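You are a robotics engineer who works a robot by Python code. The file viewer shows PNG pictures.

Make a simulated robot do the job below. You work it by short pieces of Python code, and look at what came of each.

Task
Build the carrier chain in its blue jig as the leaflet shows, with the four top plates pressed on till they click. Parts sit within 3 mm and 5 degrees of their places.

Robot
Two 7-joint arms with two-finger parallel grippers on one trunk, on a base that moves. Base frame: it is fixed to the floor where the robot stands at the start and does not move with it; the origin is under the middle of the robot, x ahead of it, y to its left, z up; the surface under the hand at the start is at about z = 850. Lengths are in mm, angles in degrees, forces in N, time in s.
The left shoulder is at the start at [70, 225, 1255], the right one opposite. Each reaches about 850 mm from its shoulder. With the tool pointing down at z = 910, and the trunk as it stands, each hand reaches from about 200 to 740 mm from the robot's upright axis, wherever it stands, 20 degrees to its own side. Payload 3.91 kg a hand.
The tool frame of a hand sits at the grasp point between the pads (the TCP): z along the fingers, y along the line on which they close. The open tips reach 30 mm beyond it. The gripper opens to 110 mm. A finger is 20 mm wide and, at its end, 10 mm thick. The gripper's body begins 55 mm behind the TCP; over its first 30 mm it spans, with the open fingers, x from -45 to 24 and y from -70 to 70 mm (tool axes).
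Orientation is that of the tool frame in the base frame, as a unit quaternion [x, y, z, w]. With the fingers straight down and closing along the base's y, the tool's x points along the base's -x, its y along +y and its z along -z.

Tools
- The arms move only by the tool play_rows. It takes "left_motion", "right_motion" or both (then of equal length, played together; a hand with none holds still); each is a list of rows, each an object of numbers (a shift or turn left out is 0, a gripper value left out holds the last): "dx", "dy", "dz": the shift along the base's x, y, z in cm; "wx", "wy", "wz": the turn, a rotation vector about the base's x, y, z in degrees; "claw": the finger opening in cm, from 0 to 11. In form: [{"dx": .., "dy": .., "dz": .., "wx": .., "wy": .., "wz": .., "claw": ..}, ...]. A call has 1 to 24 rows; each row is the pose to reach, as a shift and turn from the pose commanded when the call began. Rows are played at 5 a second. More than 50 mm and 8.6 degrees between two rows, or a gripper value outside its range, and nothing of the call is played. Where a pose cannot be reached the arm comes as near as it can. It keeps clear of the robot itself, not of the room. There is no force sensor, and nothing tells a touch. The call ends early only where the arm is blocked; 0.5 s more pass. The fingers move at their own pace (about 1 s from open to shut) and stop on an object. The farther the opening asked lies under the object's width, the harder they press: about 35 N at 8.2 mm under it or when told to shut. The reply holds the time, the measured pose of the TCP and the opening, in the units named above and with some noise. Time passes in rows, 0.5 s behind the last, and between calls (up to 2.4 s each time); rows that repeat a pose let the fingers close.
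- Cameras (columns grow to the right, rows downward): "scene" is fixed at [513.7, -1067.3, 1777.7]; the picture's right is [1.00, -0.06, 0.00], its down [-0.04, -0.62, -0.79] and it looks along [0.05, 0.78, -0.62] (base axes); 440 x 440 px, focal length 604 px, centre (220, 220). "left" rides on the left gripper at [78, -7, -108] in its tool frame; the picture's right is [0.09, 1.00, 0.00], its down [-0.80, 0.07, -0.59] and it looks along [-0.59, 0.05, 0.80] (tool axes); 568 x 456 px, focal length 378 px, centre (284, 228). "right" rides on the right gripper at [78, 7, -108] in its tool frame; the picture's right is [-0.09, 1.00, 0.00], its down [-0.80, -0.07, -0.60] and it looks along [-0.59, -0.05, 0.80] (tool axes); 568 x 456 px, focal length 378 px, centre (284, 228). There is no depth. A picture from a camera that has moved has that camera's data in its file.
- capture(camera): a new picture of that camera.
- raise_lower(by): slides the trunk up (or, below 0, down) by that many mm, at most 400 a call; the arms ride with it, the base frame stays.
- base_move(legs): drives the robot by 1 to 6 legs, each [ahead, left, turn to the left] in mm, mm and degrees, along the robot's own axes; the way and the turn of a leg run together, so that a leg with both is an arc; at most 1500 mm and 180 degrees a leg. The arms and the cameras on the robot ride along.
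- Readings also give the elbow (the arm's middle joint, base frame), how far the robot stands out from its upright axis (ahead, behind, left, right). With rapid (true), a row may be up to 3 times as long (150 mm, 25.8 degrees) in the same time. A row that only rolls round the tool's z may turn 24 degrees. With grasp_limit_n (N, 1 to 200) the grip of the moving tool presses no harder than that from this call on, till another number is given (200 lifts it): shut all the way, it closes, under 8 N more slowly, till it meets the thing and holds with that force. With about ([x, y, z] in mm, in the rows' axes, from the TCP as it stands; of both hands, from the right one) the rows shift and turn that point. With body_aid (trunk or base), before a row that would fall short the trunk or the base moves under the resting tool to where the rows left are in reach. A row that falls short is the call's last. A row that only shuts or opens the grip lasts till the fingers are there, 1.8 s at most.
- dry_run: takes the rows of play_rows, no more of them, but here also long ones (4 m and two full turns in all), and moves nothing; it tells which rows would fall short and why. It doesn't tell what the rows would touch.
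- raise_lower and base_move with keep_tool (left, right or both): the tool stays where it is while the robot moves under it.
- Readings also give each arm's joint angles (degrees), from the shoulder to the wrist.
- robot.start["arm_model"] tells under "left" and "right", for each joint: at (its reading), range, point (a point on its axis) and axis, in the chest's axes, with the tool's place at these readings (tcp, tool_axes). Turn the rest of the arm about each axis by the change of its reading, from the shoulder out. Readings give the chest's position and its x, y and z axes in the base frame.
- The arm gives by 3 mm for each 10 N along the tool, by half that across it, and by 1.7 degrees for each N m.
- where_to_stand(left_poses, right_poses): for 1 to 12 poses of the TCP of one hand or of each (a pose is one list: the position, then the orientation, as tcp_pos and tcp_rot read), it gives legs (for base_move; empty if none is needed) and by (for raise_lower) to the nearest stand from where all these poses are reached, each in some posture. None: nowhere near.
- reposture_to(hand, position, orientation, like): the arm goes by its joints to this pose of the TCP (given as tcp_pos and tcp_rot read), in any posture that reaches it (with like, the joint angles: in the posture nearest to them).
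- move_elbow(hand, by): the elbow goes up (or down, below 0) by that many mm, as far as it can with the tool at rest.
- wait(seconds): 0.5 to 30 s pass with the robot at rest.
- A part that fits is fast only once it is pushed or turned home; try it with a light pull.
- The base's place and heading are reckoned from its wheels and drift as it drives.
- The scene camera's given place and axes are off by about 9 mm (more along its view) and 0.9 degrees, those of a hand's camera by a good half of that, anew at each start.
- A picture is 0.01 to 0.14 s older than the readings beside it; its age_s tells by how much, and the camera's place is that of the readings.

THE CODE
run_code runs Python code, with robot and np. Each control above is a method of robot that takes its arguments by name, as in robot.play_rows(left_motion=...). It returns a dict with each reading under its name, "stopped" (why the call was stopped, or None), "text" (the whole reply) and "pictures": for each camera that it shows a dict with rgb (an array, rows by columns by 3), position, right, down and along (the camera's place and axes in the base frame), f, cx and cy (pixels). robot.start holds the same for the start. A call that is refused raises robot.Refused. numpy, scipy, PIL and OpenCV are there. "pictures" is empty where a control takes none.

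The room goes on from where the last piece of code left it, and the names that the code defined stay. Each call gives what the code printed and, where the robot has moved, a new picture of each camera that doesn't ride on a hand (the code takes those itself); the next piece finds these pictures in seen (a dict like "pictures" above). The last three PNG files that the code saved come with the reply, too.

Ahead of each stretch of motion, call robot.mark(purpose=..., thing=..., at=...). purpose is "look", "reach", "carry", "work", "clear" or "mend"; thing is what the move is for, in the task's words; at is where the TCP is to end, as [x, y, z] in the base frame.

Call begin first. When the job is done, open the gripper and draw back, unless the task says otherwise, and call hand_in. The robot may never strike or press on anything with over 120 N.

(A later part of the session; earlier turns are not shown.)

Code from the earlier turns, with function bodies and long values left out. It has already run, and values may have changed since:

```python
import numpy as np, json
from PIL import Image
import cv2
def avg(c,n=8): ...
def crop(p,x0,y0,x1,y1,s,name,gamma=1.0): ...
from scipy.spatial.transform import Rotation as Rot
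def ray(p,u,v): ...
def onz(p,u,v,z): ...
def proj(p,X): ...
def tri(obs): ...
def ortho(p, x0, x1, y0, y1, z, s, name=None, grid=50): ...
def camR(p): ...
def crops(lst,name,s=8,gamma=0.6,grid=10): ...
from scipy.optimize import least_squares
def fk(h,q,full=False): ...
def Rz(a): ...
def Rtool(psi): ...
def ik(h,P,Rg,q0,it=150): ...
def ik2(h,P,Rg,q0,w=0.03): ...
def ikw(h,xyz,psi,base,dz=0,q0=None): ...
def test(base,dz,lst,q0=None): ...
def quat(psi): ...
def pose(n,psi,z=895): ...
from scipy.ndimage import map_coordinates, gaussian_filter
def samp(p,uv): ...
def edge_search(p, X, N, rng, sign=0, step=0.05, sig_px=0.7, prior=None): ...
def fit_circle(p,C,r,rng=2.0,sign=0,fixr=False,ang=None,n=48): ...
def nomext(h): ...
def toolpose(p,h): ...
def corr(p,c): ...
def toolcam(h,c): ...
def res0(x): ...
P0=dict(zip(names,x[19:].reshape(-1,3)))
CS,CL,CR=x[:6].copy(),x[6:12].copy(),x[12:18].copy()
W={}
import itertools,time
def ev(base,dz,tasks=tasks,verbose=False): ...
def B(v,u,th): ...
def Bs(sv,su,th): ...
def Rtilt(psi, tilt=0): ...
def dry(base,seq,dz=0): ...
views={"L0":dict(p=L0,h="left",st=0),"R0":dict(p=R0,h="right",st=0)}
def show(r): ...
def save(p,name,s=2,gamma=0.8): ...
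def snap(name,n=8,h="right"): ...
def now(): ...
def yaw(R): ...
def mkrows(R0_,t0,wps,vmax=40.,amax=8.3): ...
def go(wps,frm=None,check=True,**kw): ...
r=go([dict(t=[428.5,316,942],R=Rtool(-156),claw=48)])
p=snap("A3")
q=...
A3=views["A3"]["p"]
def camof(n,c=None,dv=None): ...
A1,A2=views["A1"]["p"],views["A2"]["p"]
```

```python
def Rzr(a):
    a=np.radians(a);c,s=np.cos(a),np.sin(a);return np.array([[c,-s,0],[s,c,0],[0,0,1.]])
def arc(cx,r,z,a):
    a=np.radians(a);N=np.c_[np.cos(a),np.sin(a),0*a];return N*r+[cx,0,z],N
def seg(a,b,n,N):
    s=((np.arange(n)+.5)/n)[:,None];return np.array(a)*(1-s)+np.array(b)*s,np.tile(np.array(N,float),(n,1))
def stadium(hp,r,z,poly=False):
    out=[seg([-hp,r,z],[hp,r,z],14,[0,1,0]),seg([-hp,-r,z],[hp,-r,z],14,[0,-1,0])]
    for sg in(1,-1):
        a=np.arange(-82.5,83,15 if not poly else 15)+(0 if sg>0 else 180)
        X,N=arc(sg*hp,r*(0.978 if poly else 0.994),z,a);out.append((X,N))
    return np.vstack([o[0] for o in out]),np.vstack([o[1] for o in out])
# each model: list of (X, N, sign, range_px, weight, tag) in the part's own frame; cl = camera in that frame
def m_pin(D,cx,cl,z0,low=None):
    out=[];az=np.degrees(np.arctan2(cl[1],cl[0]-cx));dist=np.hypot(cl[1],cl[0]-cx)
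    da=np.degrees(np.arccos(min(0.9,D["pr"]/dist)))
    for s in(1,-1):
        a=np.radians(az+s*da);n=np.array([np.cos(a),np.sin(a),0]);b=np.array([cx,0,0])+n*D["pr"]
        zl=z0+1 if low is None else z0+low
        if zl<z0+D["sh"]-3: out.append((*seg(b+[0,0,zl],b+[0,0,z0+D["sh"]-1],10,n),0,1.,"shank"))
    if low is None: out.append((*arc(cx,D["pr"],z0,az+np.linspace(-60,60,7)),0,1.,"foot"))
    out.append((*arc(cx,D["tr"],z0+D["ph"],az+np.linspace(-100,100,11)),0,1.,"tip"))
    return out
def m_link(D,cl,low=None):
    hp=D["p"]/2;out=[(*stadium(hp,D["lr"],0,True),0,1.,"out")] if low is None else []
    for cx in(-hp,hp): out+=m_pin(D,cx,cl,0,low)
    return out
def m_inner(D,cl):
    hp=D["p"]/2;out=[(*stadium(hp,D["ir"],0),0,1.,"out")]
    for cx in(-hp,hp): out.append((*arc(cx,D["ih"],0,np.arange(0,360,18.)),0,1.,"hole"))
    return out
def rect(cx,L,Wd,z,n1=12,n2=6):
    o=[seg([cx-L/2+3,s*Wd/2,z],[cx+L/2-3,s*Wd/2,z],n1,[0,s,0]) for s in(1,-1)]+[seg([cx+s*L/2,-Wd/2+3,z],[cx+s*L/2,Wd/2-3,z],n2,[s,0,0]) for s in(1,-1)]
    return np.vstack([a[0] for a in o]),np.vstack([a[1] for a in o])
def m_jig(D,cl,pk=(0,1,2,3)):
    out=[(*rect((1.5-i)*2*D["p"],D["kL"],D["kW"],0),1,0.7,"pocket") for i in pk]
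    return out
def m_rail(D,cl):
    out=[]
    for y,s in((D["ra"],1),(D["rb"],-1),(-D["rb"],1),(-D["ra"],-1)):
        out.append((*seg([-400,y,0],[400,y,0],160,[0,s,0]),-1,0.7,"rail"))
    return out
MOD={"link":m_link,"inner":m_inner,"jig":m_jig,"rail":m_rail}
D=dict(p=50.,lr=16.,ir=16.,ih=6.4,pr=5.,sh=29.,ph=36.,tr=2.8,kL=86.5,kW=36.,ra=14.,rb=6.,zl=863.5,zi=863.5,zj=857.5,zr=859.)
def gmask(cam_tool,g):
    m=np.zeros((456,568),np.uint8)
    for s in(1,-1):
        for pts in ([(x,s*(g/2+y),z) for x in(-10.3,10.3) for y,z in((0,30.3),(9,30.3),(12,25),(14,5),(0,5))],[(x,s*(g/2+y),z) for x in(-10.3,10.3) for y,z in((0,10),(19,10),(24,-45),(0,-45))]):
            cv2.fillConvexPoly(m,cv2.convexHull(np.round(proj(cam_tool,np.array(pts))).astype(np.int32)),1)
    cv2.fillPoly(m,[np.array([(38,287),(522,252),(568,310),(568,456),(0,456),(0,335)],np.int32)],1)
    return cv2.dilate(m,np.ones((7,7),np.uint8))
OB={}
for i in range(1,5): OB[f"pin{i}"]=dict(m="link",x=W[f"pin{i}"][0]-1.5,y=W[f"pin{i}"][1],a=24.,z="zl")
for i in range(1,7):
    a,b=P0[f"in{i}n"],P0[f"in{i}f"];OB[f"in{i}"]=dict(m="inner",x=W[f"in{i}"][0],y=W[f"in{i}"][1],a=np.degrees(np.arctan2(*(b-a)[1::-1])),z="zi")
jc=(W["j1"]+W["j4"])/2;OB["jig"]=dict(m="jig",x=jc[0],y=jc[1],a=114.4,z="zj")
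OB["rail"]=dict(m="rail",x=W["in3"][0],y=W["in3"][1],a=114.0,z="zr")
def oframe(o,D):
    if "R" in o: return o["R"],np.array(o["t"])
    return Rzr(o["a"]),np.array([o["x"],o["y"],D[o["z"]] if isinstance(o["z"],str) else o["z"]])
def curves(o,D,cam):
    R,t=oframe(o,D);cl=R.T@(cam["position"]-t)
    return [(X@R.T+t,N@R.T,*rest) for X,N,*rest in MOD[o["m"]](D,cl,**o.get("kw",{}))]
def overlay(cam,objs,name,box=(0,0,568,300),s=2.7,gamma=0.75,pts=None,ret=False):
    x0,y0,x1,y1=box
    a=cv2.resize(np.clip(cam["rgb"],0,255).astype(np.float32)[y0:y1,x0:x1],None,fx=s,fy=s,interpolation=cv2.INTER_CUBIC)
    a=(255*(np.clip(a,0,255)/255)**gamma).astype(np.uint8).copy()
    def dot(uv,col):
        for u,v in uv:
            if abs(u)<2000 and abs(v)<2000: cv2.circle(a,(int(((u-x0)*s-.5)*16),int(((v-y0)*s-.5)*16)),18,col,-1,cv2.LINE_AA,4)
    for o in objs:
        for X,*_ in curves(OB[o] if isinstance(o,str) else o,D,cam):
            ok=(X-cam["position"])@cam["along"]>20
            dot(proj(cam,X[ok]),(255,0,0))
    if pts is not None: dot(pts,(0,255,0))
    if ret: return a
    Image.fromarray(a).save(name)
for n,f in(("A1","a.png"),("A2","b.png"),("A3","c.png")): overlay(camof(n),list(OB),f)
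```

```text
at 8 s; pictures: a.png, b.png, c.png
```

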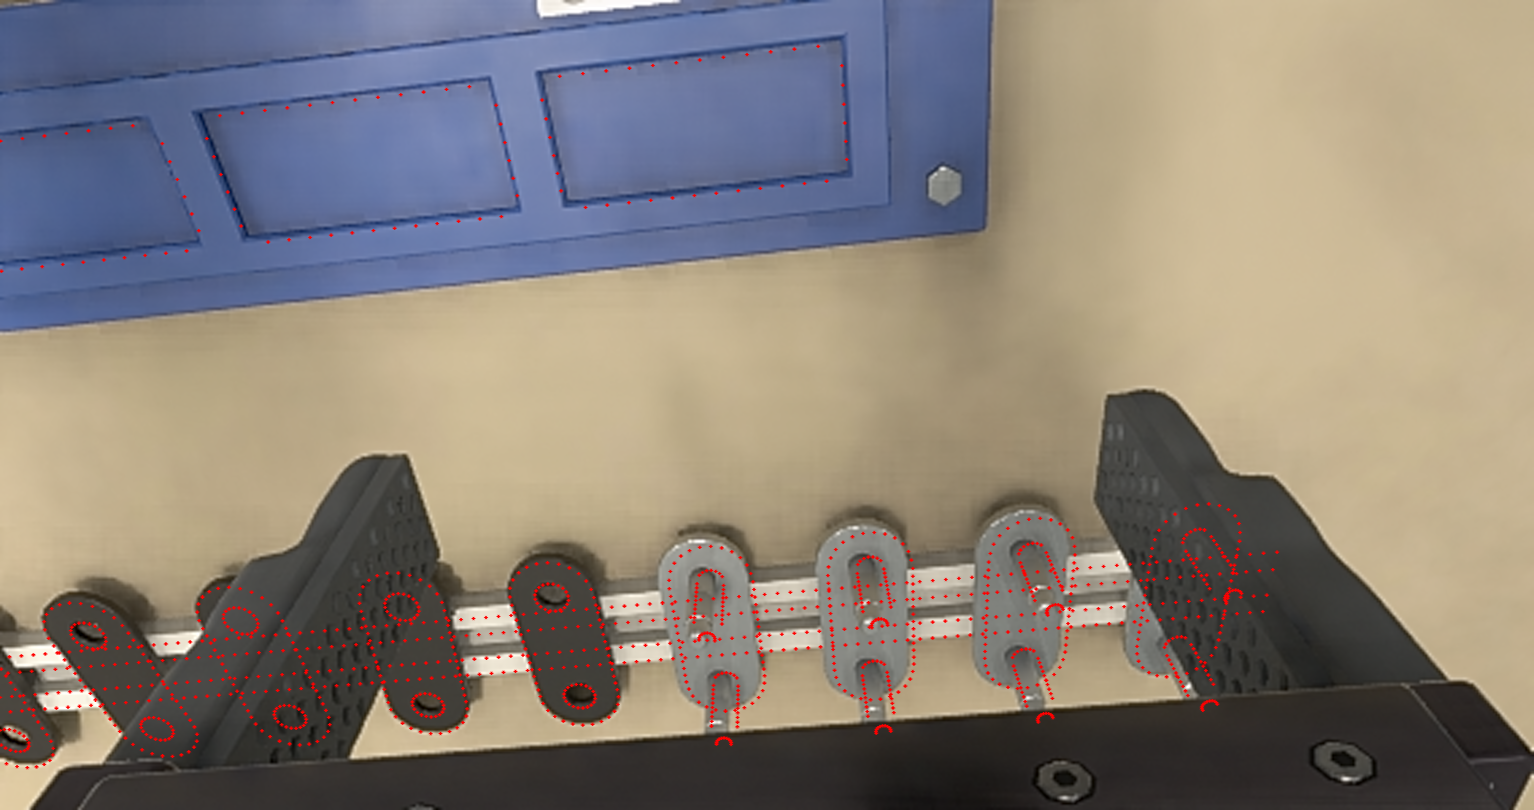

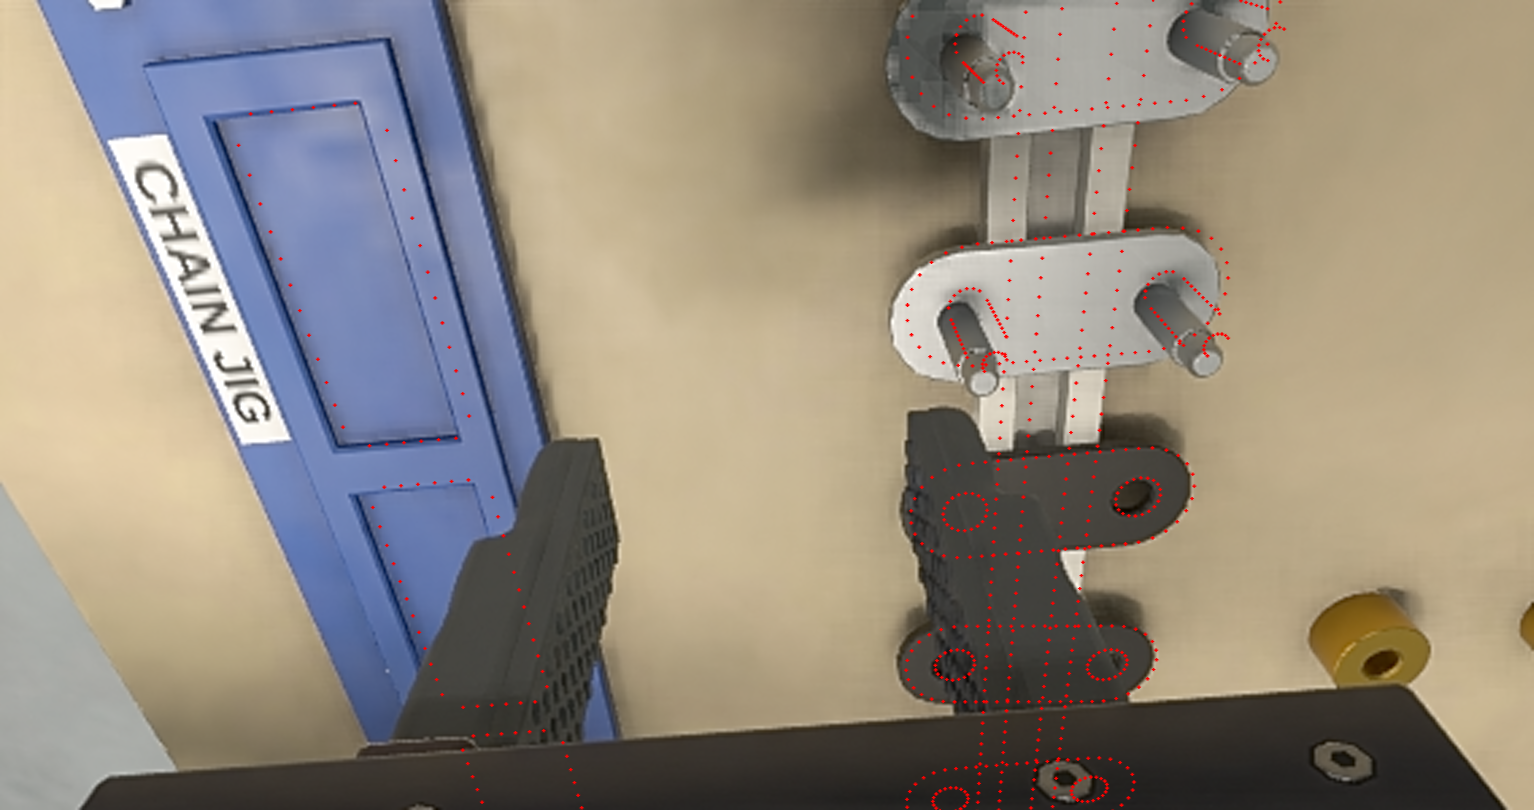

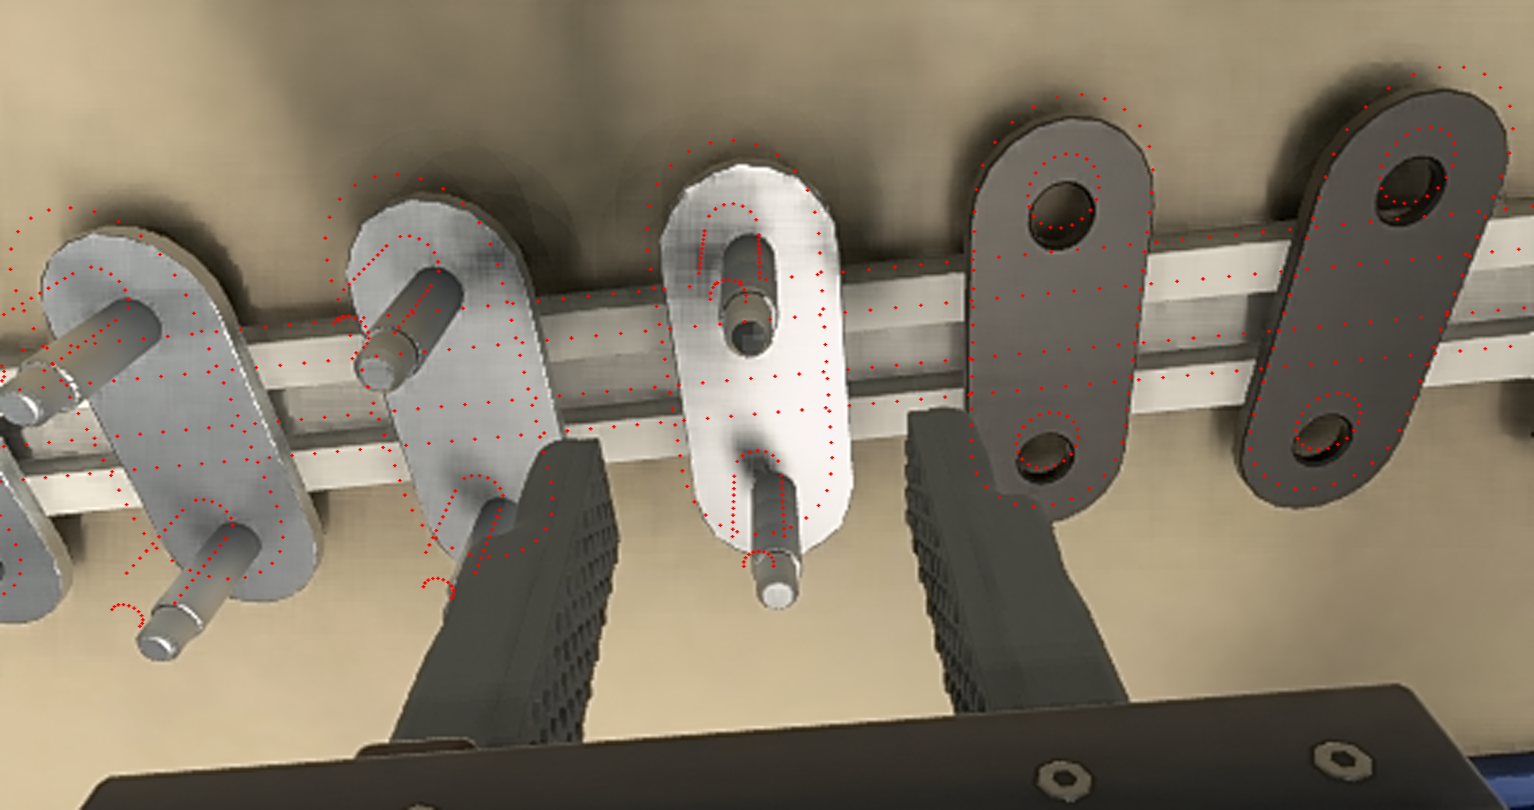

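```python
def lp(kind,*a):
    if kind=="tip": return lambda D:np.array([a[0]*D["p"]/2,0,D["ph"]])
    if kind=="c": return lambda D:np.array([a[0]*D["p"]/2,0,0])
    if kind=="k": return lambda D:np.array([(2.5-a[0])*2*D["p"]+a[1]*D["kL"]/2,-a[2]*D["kW"]/2,0])
MP=[("A3","pin4",lp("tip",1),(277.3,124.5)),("A3","pin4",lp("tip",-1),(288,220.3)),("A3","pin4",lp("c",1),(277.5,96.5)),("A3","pin4",lp("c",-1),(286.5,182)),
("A3","pin3",lp("tip",1),(140,138.1)),("A3","pin2",lp("tip",1),(7.4,151.9)),("A3","pin2",lp("tip",-1),(58.5,239.3)),("A3","pin2",lp("c",1),(48.3,120.7)),("A3","pin2",lp("c",-1),(87.5,201)),
("A3","in1",lp("c",1),(393.3,79.7)),("A3","in1",lp("c",-1),(387.3,169.7)),("A3","in2",lp("c",1),(522.6,70.4)),("A3","in2",lp("c",-1),(490,162.6)),
("A2","pin4",lp("tip",-1),(363.7,141.7)),("A2","pin4",lp("tip",1),(446.8,133.5)),("A2","pin4",lp("c",-1),(354.5,118.5)),("A2","pin4",lp("c",1),(428,112)),
("A2","pin3",lp("tip",-1),(367,34.8)),("A2","pin3",lp("tip",1),(466.7,24.4)),("A2","in1",lp("c",1),(419.6,184)),
("A2","jig",lp("k",1,1,-1),(75.3,42.7)),("A2","jig",lp("k",1,1,1),(133.5,37)),("A2","jig",lp("k",1,-1,1),(171,163.5)),("A2","jig",lp("k",1,-1,-1),(123.2,168)),("A2","jig",lp("k",2,1,-1),(129,182.7)),("A2","jig",lp("k",2,1,1),(176,178.7)),
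("A1","jig",lp("k",1,-1,-1),(198.3,26)),("A1","jig",lp("k",1,1,-1),(313.3,12.7)),("A1","jig",lp("k",1,1,1),(315.6,65.5)),("A1","jig",lp("k",1,-1,1),(208,77)),
("A1","jig",lp("k",2,-1,-1),(71,41)),("A1","jig",lp("k",2,1,-1),(181.7,28)),("A1","jig",lp("k",2,1,1),(193,78.8)),("A1","jig",lp("k",2,-1,1),(89.7,89.5)),("A1","jig",lp("k",3,1,-1),(55.3,42.8)),("A1","jig",lp("k",3,1,1),(74.8,91)),
("A1","in1",lp("c",-1),(204,220)),("A1","in1",lp("c",1),(214.5,257)),("A1","in2",lp("c",1),(158.5,260.7)),("A1","pin4",lp("tip",-1),(258.9,236)),("A1","pin3",lp("tip",-1),(322.6,230.4)),("A1","pin2",lp("tip",-1),(387,225.2))]
FO=[(110,1,-1,(150.7,168.3)),(110,-1,-1,(163.0,205.8)),(110,1,1,(409.9,146.1)),(110,-1,1,(405.2,185.5)),(47.5,1,-1,(221.5,162.3)),(47.5,-1,-1,(229.4,200)),(47.5,1,1,(336.2,152.5)),(47.5,-1,1,(335.3,190.5))]
D.update(fw=9.7,fo=0.5)
def img_edges(cam,X,N,sign,rng):
    uv=proj(cam,X);T=np.cross(N,[0,0,1.])
    # tangent from neighbours along the curve
    d=np.gradient(X,axis=0);bad=np.abs((d*N).sum(1))>0.3*np.linalg.norm(d,axis=1);d[bad]=T[bad]
    big=np.linalg.norm(d,axis=1)>9;d[big]=T[big]
    d/=np.linalg.norm(d,axis=1,keepdims=True)+1e-9
    t=proj(cam,X+0.2*d)-uv;n=np.c_[t[:,1],-t[:,0]];n/=np.linalg.norm(n,axis=1,keepdims=True)+1e-9
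    n*=np.sign(((proj(cam,X+0.2*N)-uv)*n).sum(1)+1e-12)[:,None]
    s=np.arange(-rng-2.5,rng+2.51,0.1)
    I=sum(samp(cam,uv[:,None]+n[:,None]*s[None,:,None]+k*np.c_[n[:,1],-n[:,0]][:,None]) for k in(-0.7,0,0.7))/3
    G=gaussian_filter(I,(0,6,0),order=(0,1,0),mode='nearest')*10
    g=np.linalg.norm(G,axis=2) if sign==0 else sign*G.mean(2)*np.sqrt(3)
    gw=g*np.exp(-0.5*(s/(0.7*rng))**2)
    pk=np.zeros_like(g,bool);pk[:,1:-1]=(g[:,1:-1]>=g[:,:-2])&(g[:,1:-1]>g[:,2:])
    gw[~pk]=-1;gw[:,np.abs(s)>rng]=-1;i=gw.argmax(1);k=np.arange(len(X))
    return uv+n*s[i][:,None],n,np.where(gw[k,i]>0,g[k,i],0)
def occluded(X,c,cyl,plates):
    # cyl: (x,y,r,z0,z1); plates: (R,t,hp,r) stadium faces
    out=np.zeros(len(X),bool);d=c-X
    for x,y,r,z0,z1 in cyl:
        s=np.clip(((np.array([x,y])-X[:,:2])*d[:,:2]).sum(1)/(d[:,:2]**2).sum(1),np.maximum((z0-X[:,2])/d[:,2],0),np.maximum((z1-X[:,2])/d[:,2],0))
        out|=(np.linalg.norm(X[:,:2]+s[:,None]*d[:,:2]-[x,y],axis=1)<r)&(X[:,2]<z1)&(np.linalg.norm(X[:,:2]-[x,y],axis=1)>r-0.7)
    for R,t,hp,r in plates:
        Xl=(X-t)@R;dl=d@R;s=-Xl[:,2]/dl[:,2];Q=Xl+s[:,None]*dl
        out|=(Xl[:,2]<-0.8)&(np.hypot(np.maximum(np.abs(Q[:,0])-hp,0),Q[:,1])<r)
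    return out
def occluders(objs,D):
    cyl=[];pl=[]
    for o in objs:
        R,t=oframe(o,D)
        if o["m"]=="link":
            for s in(-1,1): c=t+R@[s*D["p"]/2,0,0];cyl.append((c[0],c[1],D["pr"]+0.9,c[2],c[2]+D["ph"]))
        if o["m"] in("link","inner","top"): pl+=[(R,t,25,17.2),(R,t-[0,0,3.5],25,17.2)]
        if o["m"]=="roller": cyl.append((t[0],t[1],D["rr"]+0.7,t[2]-D["rh"],t[2]))
    return cyl,pl
def measure(cam,mask,o,occ,rng,thr=4):
    cv_=curves(o,D,cam);uvs=[];ns=[];ws=[]
    for X,N,sign,w,tag in cv_:
        fr=(X-cam["position"])@cam["along"]>30
        uv,n,st=img_edges(cam,X,N,sign,rng)
        ok=fr&(st>thr)&(uv[:,0]>3)&(uv[:,0]<565)&(uv[:,1]>3)&(uv[:,1]<450)&~occluded(X,cam["position"],*occ)
        ij=np.clip(np.nan_to_num(uv),0,[567,455]).astype(int);ok&=mask[ij[:,1],ij[:,0]]==0
        uvs.append(uv);ns.append(n);ws.append(ok*w*np.minimum(1,st/12)**.5)
    return np.vstack(uvs),np.vstack(ns),np.concatenate(ws),[len(c[0]) for c in cv_]
def eres(cam,o,D,m):
    X=np.vstack([c[0] for c in curves(o,D,cam)]);ok=m[2]>0
    return ((proj(cam,X[ok])-m[0][ok])*m[1][ok]).sum(1)*m[2][ok]
def rob(r,s): return np.sign(r)*s*np.sqrt(np.log1p((r/s)**2))
def BA(VO,dims,rng=None,pts=(),free_cam=True,sig=(0.7,0.08),fixo=(),se=1.0,verbose=True):
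    global CR
    vs=list(VO);os_=sorted({o for v in vs for o in VO[v]}-set(fixo));dk=list(dims)
    M={}
    if rng:
        for v in vs:
            cam=camof(v);mask=gmask(toolcam("right",CR),views[v].get("w") or 110);occ=occluders([OB[o] for o in VO[v]]+views[v].get("occ",[]),D)
            for o in VO[v]:
                m=measure(cam,mask,OB[o],occ,rng)
                if (m[2]>0).sum()>5: M[v,o]=m
    x0=np.r_[CR,np.concatenate([views[v].get("dv",np.zeros(6)) for v in vs]),[OB[o][k] for o in os_ for k in"xya"],[D[k] for k in dk]]
    def unpack(x):
        c=x[:6] if free_cam else CR;dv=x[6:6+6*len(vs)].reshape(-1,6);ob=x[6+6*len(vs):len(x)-len(dk)].reshape(-1,3)
        O=dict(OB);O.update({o:dict(OB[o],x=b[0],y=b[1],a=b[2]) for o,b in zip(os_,ob)})
        return c,dv,O,dict(D,**dict(zip(dk,x[len(x)-len(dk):]))),ob
    def f(x,det=False):
        c,dv,O,D_,ob=unpack(x);cams={v:camof(v,c,dv[i]) for i,v in enumerate(vs)};r=[];E={}
        for (v,o),m in M.items(): E[v,o]=eres(cams[v],O[o],D_,m);r.append(rob(E[v,o],0.4)/se)
        for v,o,fn,uv in pts:
            R,t=oframe(O[o],D_);r.append(rob(proj(cams[v],R@fn(D_)+t)-uv,1.)/(0.5 if not rng else 1.5))
        tc=toolcam("right",c)
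        for g,a,b,uv in FO: r.append((proj(tc,[a*D_["fw"],b*(g/2+D_["fo"]),30])-uv)/(0.4 if a>0 else 0.8))
        r+=[x[:3]/[3,3,6],x[3:6]/0.45]
        for i,v in enumerate(vs): r.append(dv[i]/views[v].get("sig",np.repeat(sig,3)))
        r.append((ob.ravel()-x0[6+6*len(vs):len(x)-len(dk)])/5)
        r.append(np.array([(D_[k]-dims[k][0])/dims[k][1] for k in dk]))
        return E if det else np.concatenate(r)
    s=least_squares(f,x0,method='lm' if False else 'trf',x_scale='jac',max_nfev=25,diff_step=None)
    c,dv,O,D_,ob=unpack(s.x);CR=c.copy();OB.update(O);D.update(D_)
    for i,v in enumerate(vs): views[v]["dv"]=dv[i].copy()
    if verbose:
        sd=np.sqrt(np.diag(np.linalg.pinv(s.jac.T@s.jac)))
        print("cost",round(s.cost,1),"CR",CR,"+-",sd[:6])
        for i,v in enumerate(vs): print(v,dv[i])
        print({k:(round(float(D[k]),2),round(float(e),2)) for k,e in zip(dk,sd[len(sd)-len(dk):])})
        print({o:tuple(round(float(OB[o][k]),2) for k in "xya") for o in os_})
        if M: print({f"{v}/{o}":(len(e),round(float(np.median(np.abs(e))),2)) for (v,o),e in f(s.x,True).items()})
    return M
VO={"A1":["jig","pin2","pin3","pin4","in1","in2"],"A2":["jig","pin3","pin4","in1","in2"],"A3":["pin2","pin3","pin4","in1","in2"]}
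dims=dict(p=(50,0.3),ph=(36,5),kL=(86,2),kW=(36,2),zl=(863,5),zi=(863,5),zj=(857,5),fw=(10,.5),fo=(0,1))
BA(VO,dims,pts=MP);
for n,f in(("A1","a.png"),("A2","b.png"),("A3","c.png")): overlay(camof(n),list(OB),f)
```

```text
cost 27.2 CR [ -0.14   2.66 -10.23  -0.23   0.52   0.45] +- [0.41 0.42 0.74 0.14 0.13 0.09]
A1 [-0.39  0.09  0.05  0.    0.05  0.01]
A2 [ 0.06 -0.68 -0.74 -0.03  0.   -0.03]
A3 [ 0.62  0.85  0.39 -0.01  0.01  0.02]
{'p': (49.91, 0.16), 'ph': (37.43, 0.36), 'kL': (86.98, 0.35), 'kW': (36.9, 0.22), 'zl': (867.09, 0.95), 'zi': (866.61, 1.01), 'zj': (864.17, 0.95), 'fw': (9.67, 0.12), 'fo': (0.89, 0.19)}
{'in1': (452.08, 260.23, 24.69), 'in2': (475.42, 204.44, 18.86), 'jig': (315.7, 120.16, 114.27), 'pin2': (376.59, 421.35, 24.57), 'pin3': (401.34, 366.67, 24.57), 'pin4': (426.08, 312.33, 24.37)}
at 8 s; pictures: a.png, b.png, c.png
```

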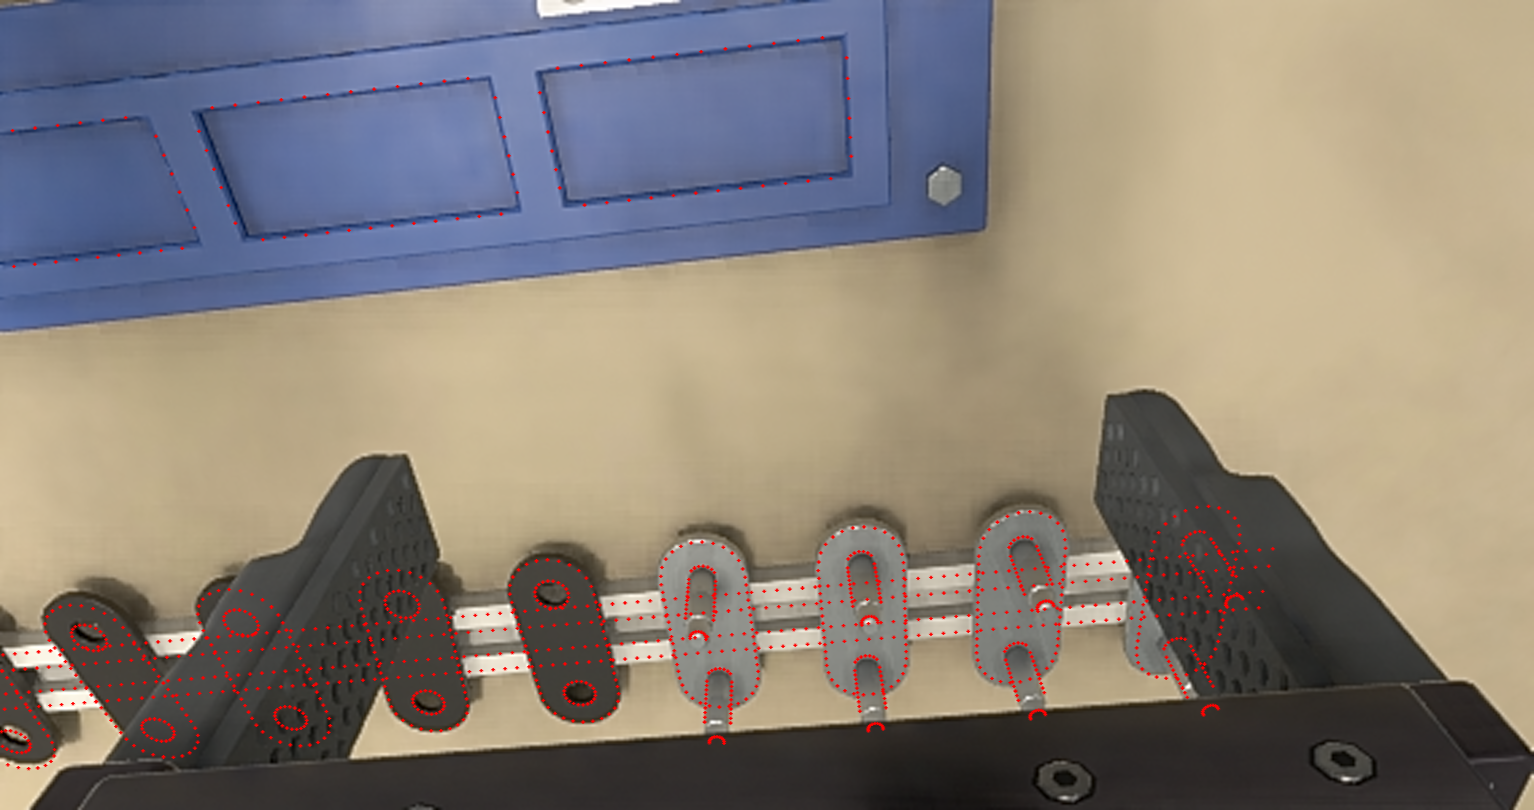

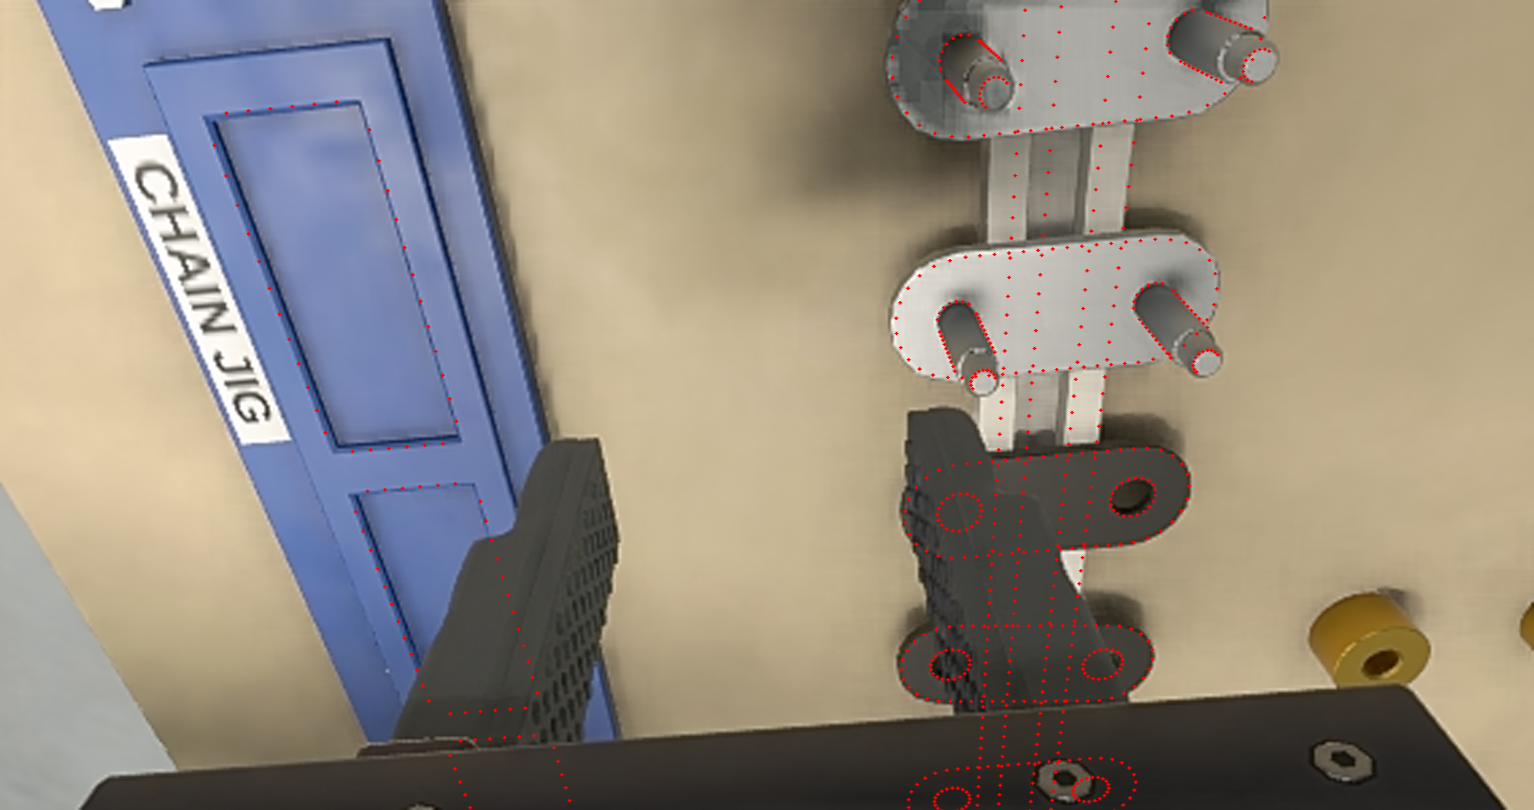

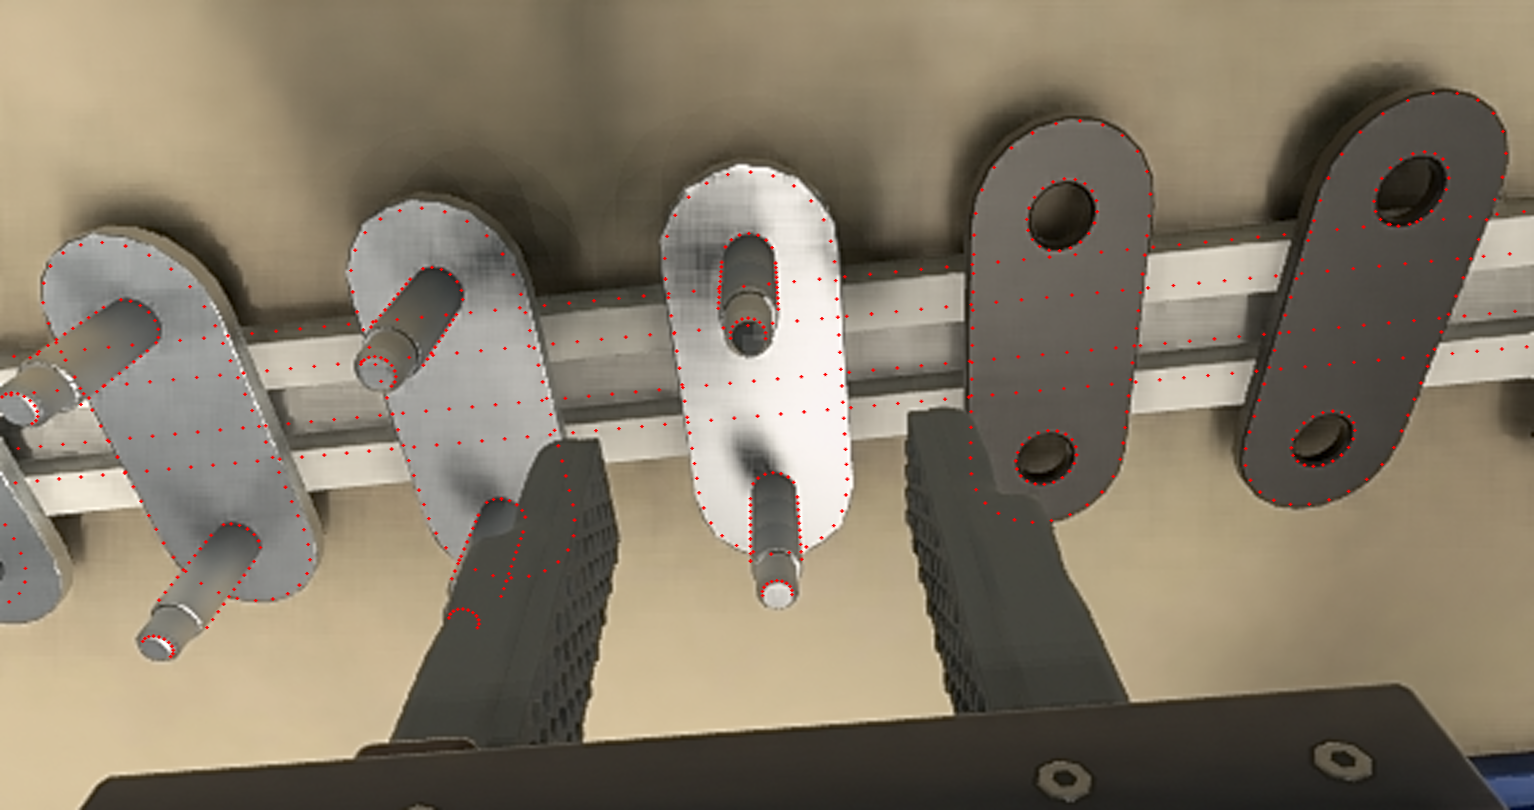

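```python
OB["rail"].update(x=426.08,y=312.33,a=114.4);D["zr"]=862.5
OB["pin1"].update(x=351.8,y=476,a=24.5)
for k,(dx,dy) in {"in3":(-2.2,-0.2),"in4":(-2.2,-0.2),"in5":(-2.2,-.2),"in6":(-2.2,-.2)}.items(): OB[k]["x"]+=dx;OB[k]["y"]+=dy
for v in VO: VO[v].append("rail")
VO["A3"].append("pin1")
dims.update(p=(50,0.05),lr=(16,1),ir=(16,1),ih=(6.4,1),pr=(5,1),tr=(2.8,.5),ra=(14,1),rb=(6,1),zr=(862,5))
t0=time.time()
BA(VO,dims,rng=3,pts=MP,verbose=False);BA(VO,dims,rng=1.5,pts=MP);print(time.time()-t0)
overlay(camof("A3"),list(OB),"c.png");overlay(camof("A2"),list(OB),"b.png")
```

```text
cost 65.8 CR [ 0.35  3.57 -9.82  0.09  0.37  0.39] +- [0.31 0.34 0.65 0.11 0.1  0.09]
A1 [-0.55  0.44 -0.03 -0.02  0.04  0.03]
A2 [ 0.05 -1.09 -0.57 -0.02 -0.   -0.04]
A3 [ 0.51  0.65  0.4  -0.02  0.01  0.02]
{'p': (49.99, 0.05), 'ph': (38.56, 0.26), 'kL': (87.27, 0.34), 'kW': (37.04, 0.23), 'zl': (865.84, 0.78), 'zi': (865.51, 0.81), 'zj': (863.26, 0.82), 'fw': (9.62, 0.12), 'fo': (0.84, 0.17), 'lr': (16.97, 0.06), 'ir': (16.57, 0.08), 'ih': (6.14, 0.07), 'pr': (4.92, 0.04), 'tr': (2.71, 0.09), 'ra': (16.79, 0.11), 'rb': (7.17, 0.11), 'zr': (860.56, 0.81)}
{'in1': (451.67, 259.7, 24.58), 'in2': (474.86, 203.73, 18.7), 'jig': (315.08, 119.55, 114.27), 'pin1': (351.38, 476.28, 24.57), 'pin2': (376.57, 421.23, 24.25), 'pin3': (401.09, 366.68, 24.23), 'pin4': (425.78, 312.01, 24.31), 'rail': (425.64, 312.32, 114.3)}
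{'A1/jig': (93, 0.07), 'A1/pin2': (106, 0.23), 'A1/pin3': (113, 0.2), 'A1/pin4': (113, 0.2), 'A1/in1': (92, 0.2), 'A1/in2': (43, 0.56), 'A1/rail': (109, 0.11), 'A2/jig': (47, 0.14), 'A2/pin3': (100, 0.18), 'A2/pin4': (120, 0.16), 'A2/in1': (38, 0.15), 'A2/in2': (8, 0.36), 'A2/rail': (32, 0.12), 'A3/pin2': (119, 0.18), 'A3/pin3': (68, 0.14), 'A3/pin4': (123, 0.19), 'A3/in1': (69, 0.19), 'A3/in2': (92, 0.15), 'A3/rail': (89, 0.07), 'A3/pin1': (11, 0.14)}
43.677483797073364
at 8 s; pictures: c.png, b.png
```

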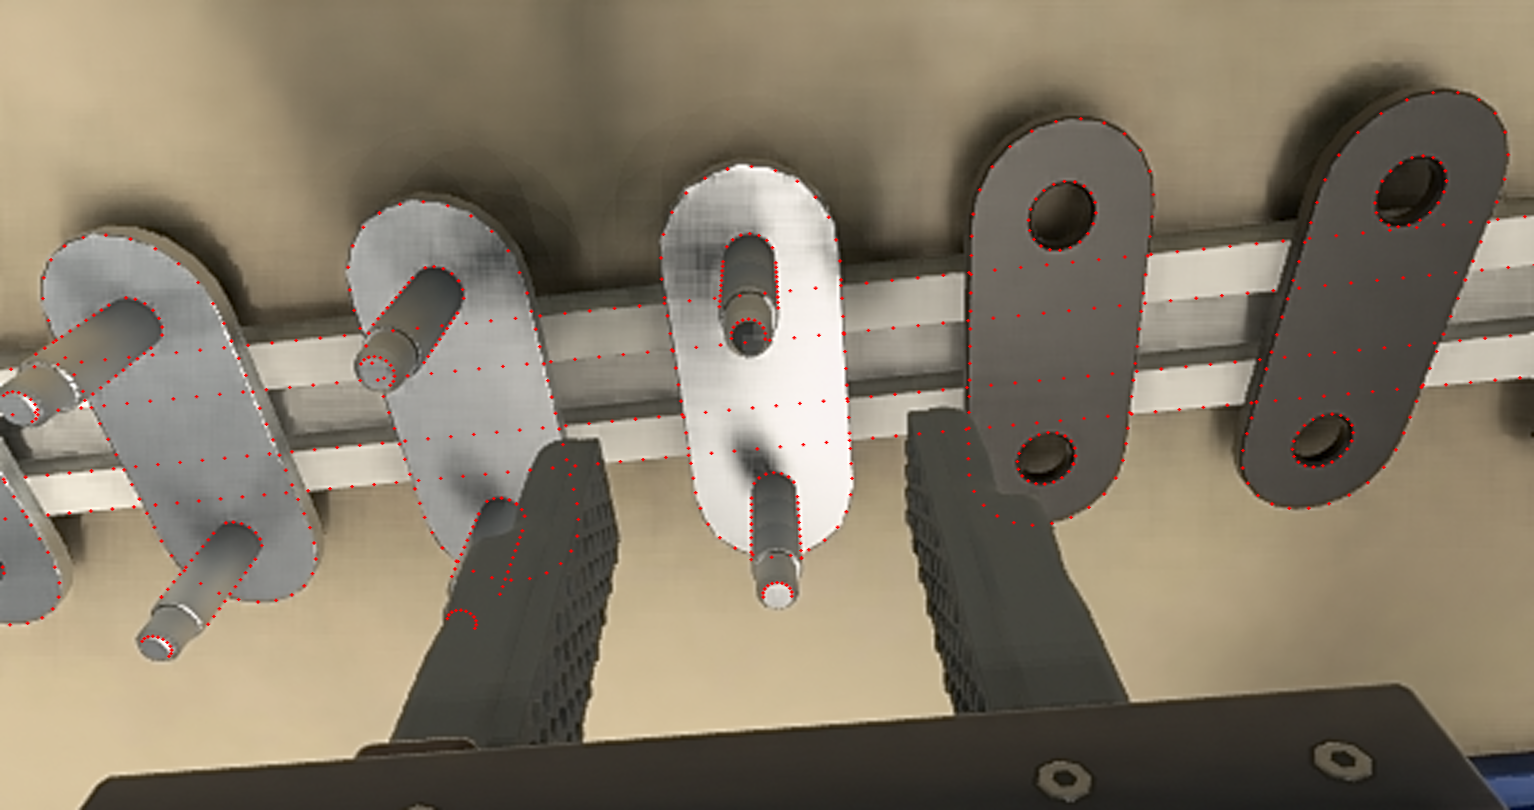

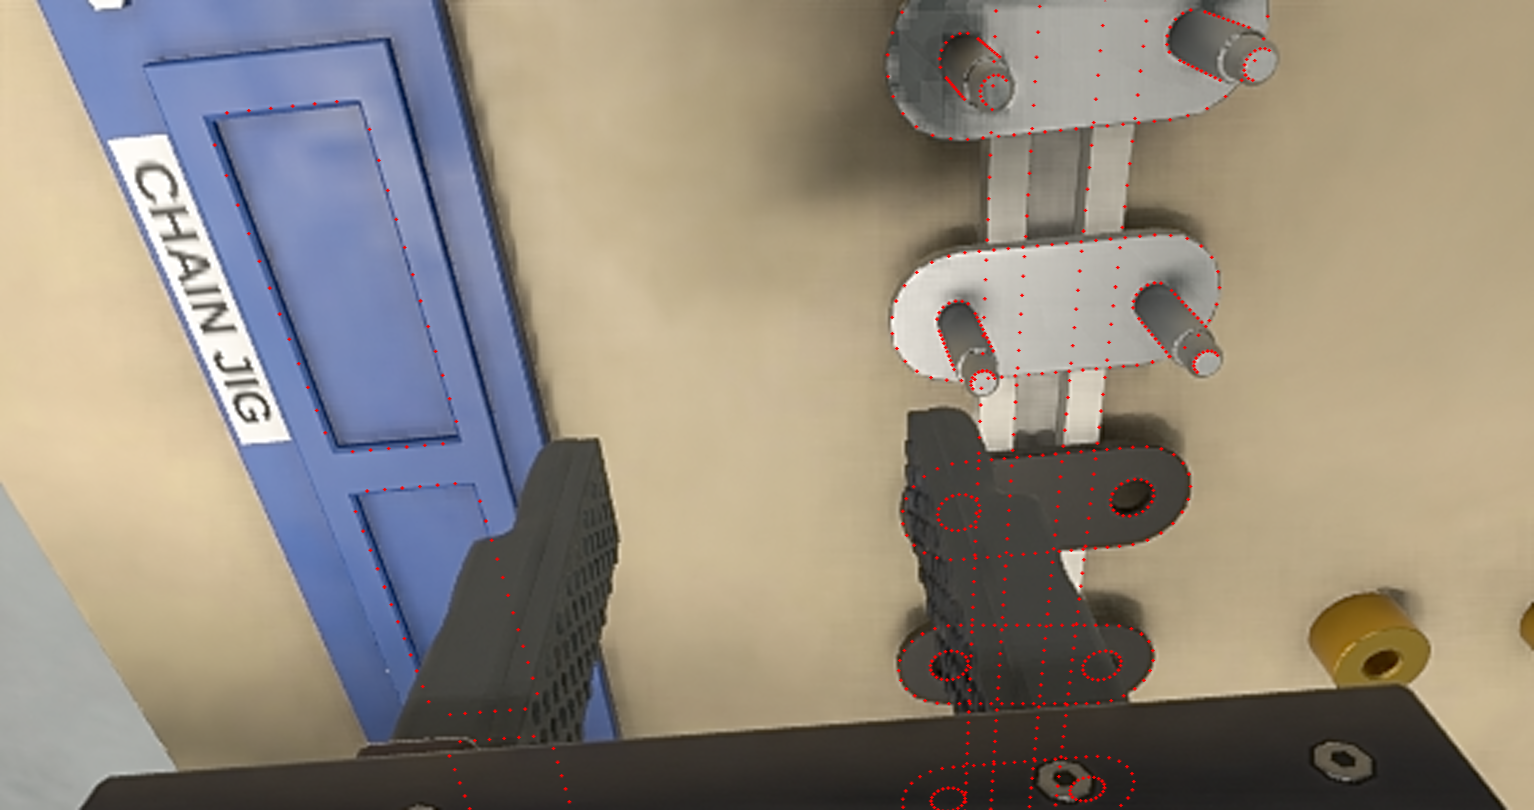

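```python
def tool_of(n):
    v=views[n];R,t=toolpose(v["p"],"right");dv=v.get("dv",np.zeros(6))
    return Rot.from_rotvec(np.radians(dv[3:])).as_matrix()@R,t+dv[:3]
def fit_view(n,objs,free=(),rngs=(5,2.5,1.3),sig=(1.0,0.1),occ_extra=(),freez=(),verbose=True,osig=3.):
    # pose of one view against known objects; objects in `free` get their own x,y,a
    v=views[n];mask=gmask(toolcam("right",CR),v.get("w") or 110)
    if v.get("mask") is not None: mask=mask|v["mask"]
    free=list(free);freez=list(freez)
    xo=np.array([OB[o][k] for o in free for k in"xya"]+[oframe(OB[o],D)[1][2] for o in freez]);x=np.r_[v.get("dv",np.zeros(6)),xo]
    def un(x):
        O={o:dict(OB[o]) for o in objs}
        for i,o in enumerate(free): O[o].update(zip("xya",x[6+3*i:9+3*i]))
        for i,o in enumerate(freez): O[o]["z"]=x[6+3*len(free)+i]
        return camof(n,None,x[:6]),O
    for rng in rngs:
        cam,O=un(x);occ=occluders(list(O.values())+list(occ_extra),D)
        M={o:measure(cam,mask,O[o],occ,rng) for o in objs};M={o:m for o,m in M.items() if (m[2]>0).sum()>4}
        def f(x):
            cam,O=un(x)
            return np.concatenate([rob(eres(cam,O[o],D,m),max(0.35,rng/4))/0.7 for o,m in M.items()]+[x[:6]/np.repeat(sig,3),(x[6:]-xo)/osig])
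        s=least_squares(f,x,x_scale='jac',max_nfev=20);x=s.x
    cam,O=un(x);v["dv"]=x[:6].copy()
    for o in set(free+freez): OB[o]=O[o]
    if verbose:
        print(n,"dv",x[:6],"tool",tool_of(n)[1],{o:(int((m[2]>0).sum()),round(float(np.median(np.abs(eres(cam,O[o],D,m)))),2)) for o,m in M.items()})
        for o in dict.fromkeys(free+freez): print("  ",o,oframe(OB[o],D)[1],round(OB[o]["a"],2))
    return cam
o=OB["pin4"];tg=np.array([o["x"],o["y"],D["zr"]+31])
robot.mark(purpose="reach",thing="first pin link",at=tg.tolist())
r=go([dict(t=tg+[0,0,22],R=Rtool(o["a"]-180),v=15),dict(t=tg+[0,0,6]),dict(t=tg)],frm=tool_of("A3"))
snap("A4");cam=fit_view("A4",["pin2","pin3","pin4","in1","in2","rail"]);overlay(cam,["pin2","pin3","pin4","in1","in2","rail"],"a.png")
print("target",tg,"off",tool_of("A4")[1]-tg)
```

```text
t 9.6 stopped None | tcp [426.0, 312.2, 891.1] [0.977, 0.212, -0.002, -0.001] w 47.5 q [95.8, 19.5, -117.9, 81.4, -65.0, 9.2, -28.1] chest [-91.9, 197.1, 1253.7]
4 rows; at [426.62 312.36 893.04] err [0.84 0.34 1.48] rot err [ 0.03  0.2  -0.05] yaw -155.74
A4 dv [-0.53  0.08 -1.29 -0.07  0.    0.06] tool [426.09 312.43 891.75] {'pin2': (50, 0.2), 'pin3': (63, 0.17), 'pin4': (109, 0.29), 'in1': (55, 0.18), 'in2': (47, 0.14), 'rail': (44, 0.1)}
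target [425.78 312.01 891.56] off [0.31 0.42 0.19]
at 10 s; pictures: scene, a.png
```

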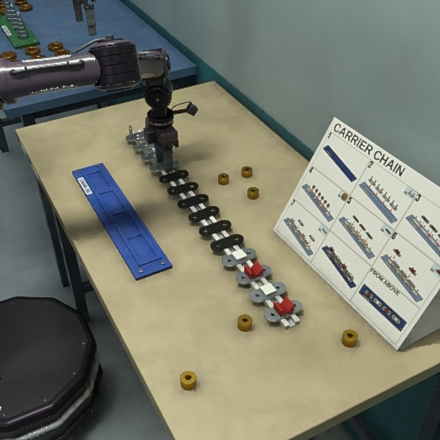

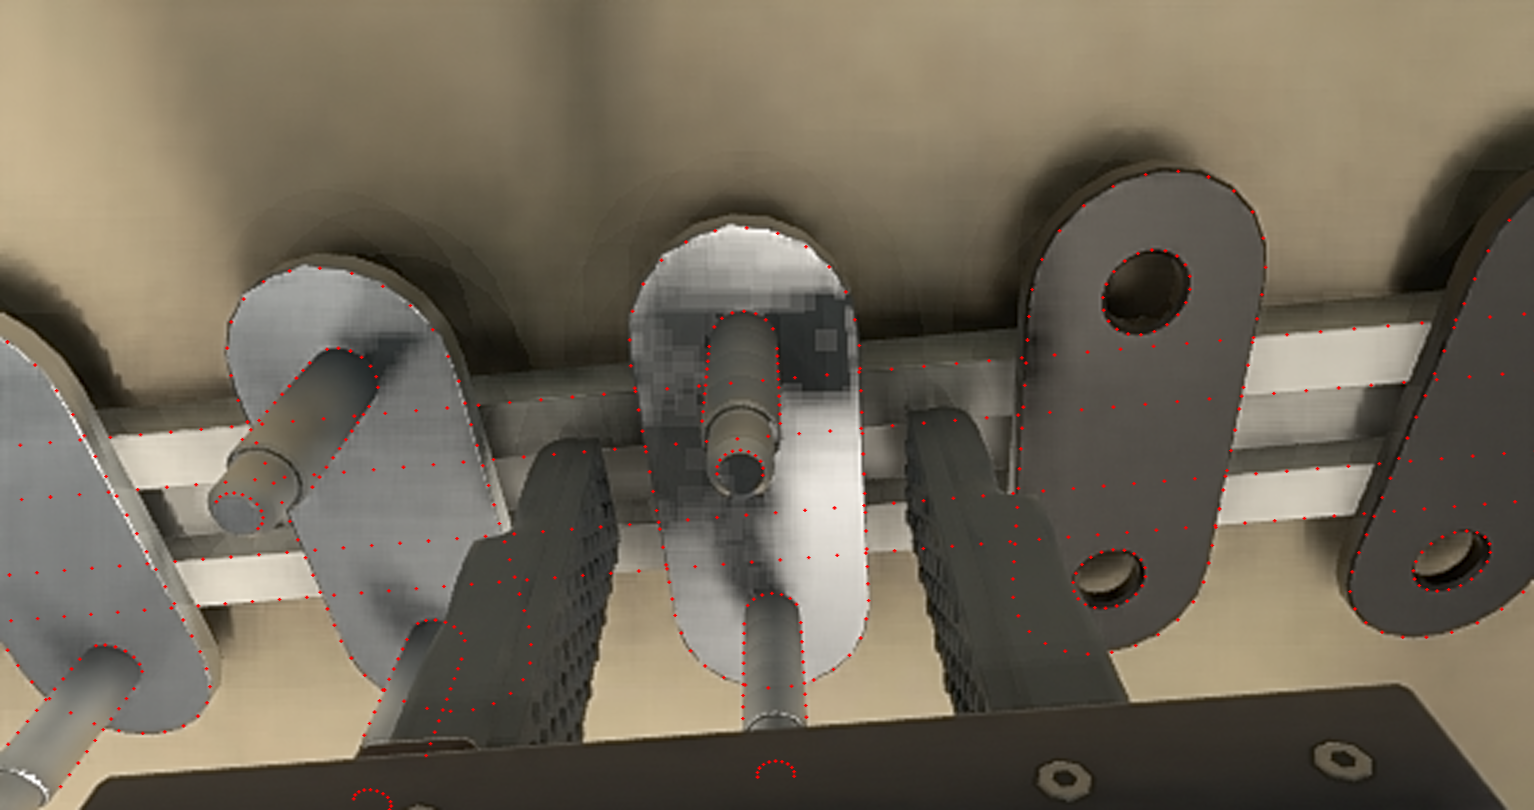

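```python
def arcpath(t0,R0_,t1,R1,zc,up=(7,20),down=(14,4),claw=None,claw_at=1):
    t0=np.array(t0,float);t1=np.array(t1,float)
    rv=Rot.from_matrix(R1@R0_.T).as_rotvec();ang=np.degrees(np.linalg.norm(rv));L=np.linalg.norm((t1-t0)[:2])
    n=int(max(np.ceil(ang/8.3),np.ceil(L*1.5/44),3))
    wps=[dict(t=t0+[0,0,h],R=R0_) for h in up]
    za=t0[2]+(up[-1] if up else 0);zb=t1[2]+(down[0] if down else 0)
    for i in range(1,n+1):
        s=i/n;e=s*s*(3-2*s)
        zu=za+(zc-za)*np.sin(np.pi/2*min(1,i/2.5)) if zc>za else za+(zc-za)*min(1,2*s)
        wd=np.sin(np.pi/2*min(1,(n-i)/2.))
        z=zb+(zu-zb)*wd
        wps.append(dict(t=np.r_[t0[:2]+(t1-t0)[:2]*e,z],R=Rot.from_rotvec(rv*s).as_matrix()@R0_))
    wps+=[dict(t=t1+[0,0,h],R=R1) for h in list(down[1:])+([0] if down else [])]
    for w in wps: w["v"]=49.5
    if claw is not None: wps[min(len(wps)-1,len(up)+claw_at)]["claw"]=claw
    return wps
def jigpt(s,z=0):
    o=OB["jig"];return np.array([o["x"],o["y"],z])+Rzr(o["a"])@[s,0,0]
def pocket(i,z=0): return jigpt((2.5-i)*100,z)
R,t=tool_of("A4");psiJ=OB["jig"]["a"]-180
hv=pocket(1,906)
robot.mark(purpose="carry",thing="first pin link into pocket 1",at=pocket(1,894).tolist())
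r=go([dict(t=t,R=R,claw=24)]+arcpath(t,R,hv,Rtool(psiJ),935),frm=(R,t))
p=snap("A5");overlay(camof("A5"),["jig"],"a.png")
```

```text
t 14.2 stopped None | tcp [254.2, 255.9, 906.7] [0.543, 0.84, -0.001, 0.0] w 33.6 q [106.2, 23.1, -124.7, 122.0, -58.3, -1.4, -86.6] chest [-92.7, 196.1, 1255.3]
16 rows; at [254.07 256.21 907.04] err [ 0.65 -0.08  1.04] rot err [-0.12  0.25 -0.12] yaw -65.85
at 14 s; pictures: scene, a.png
```

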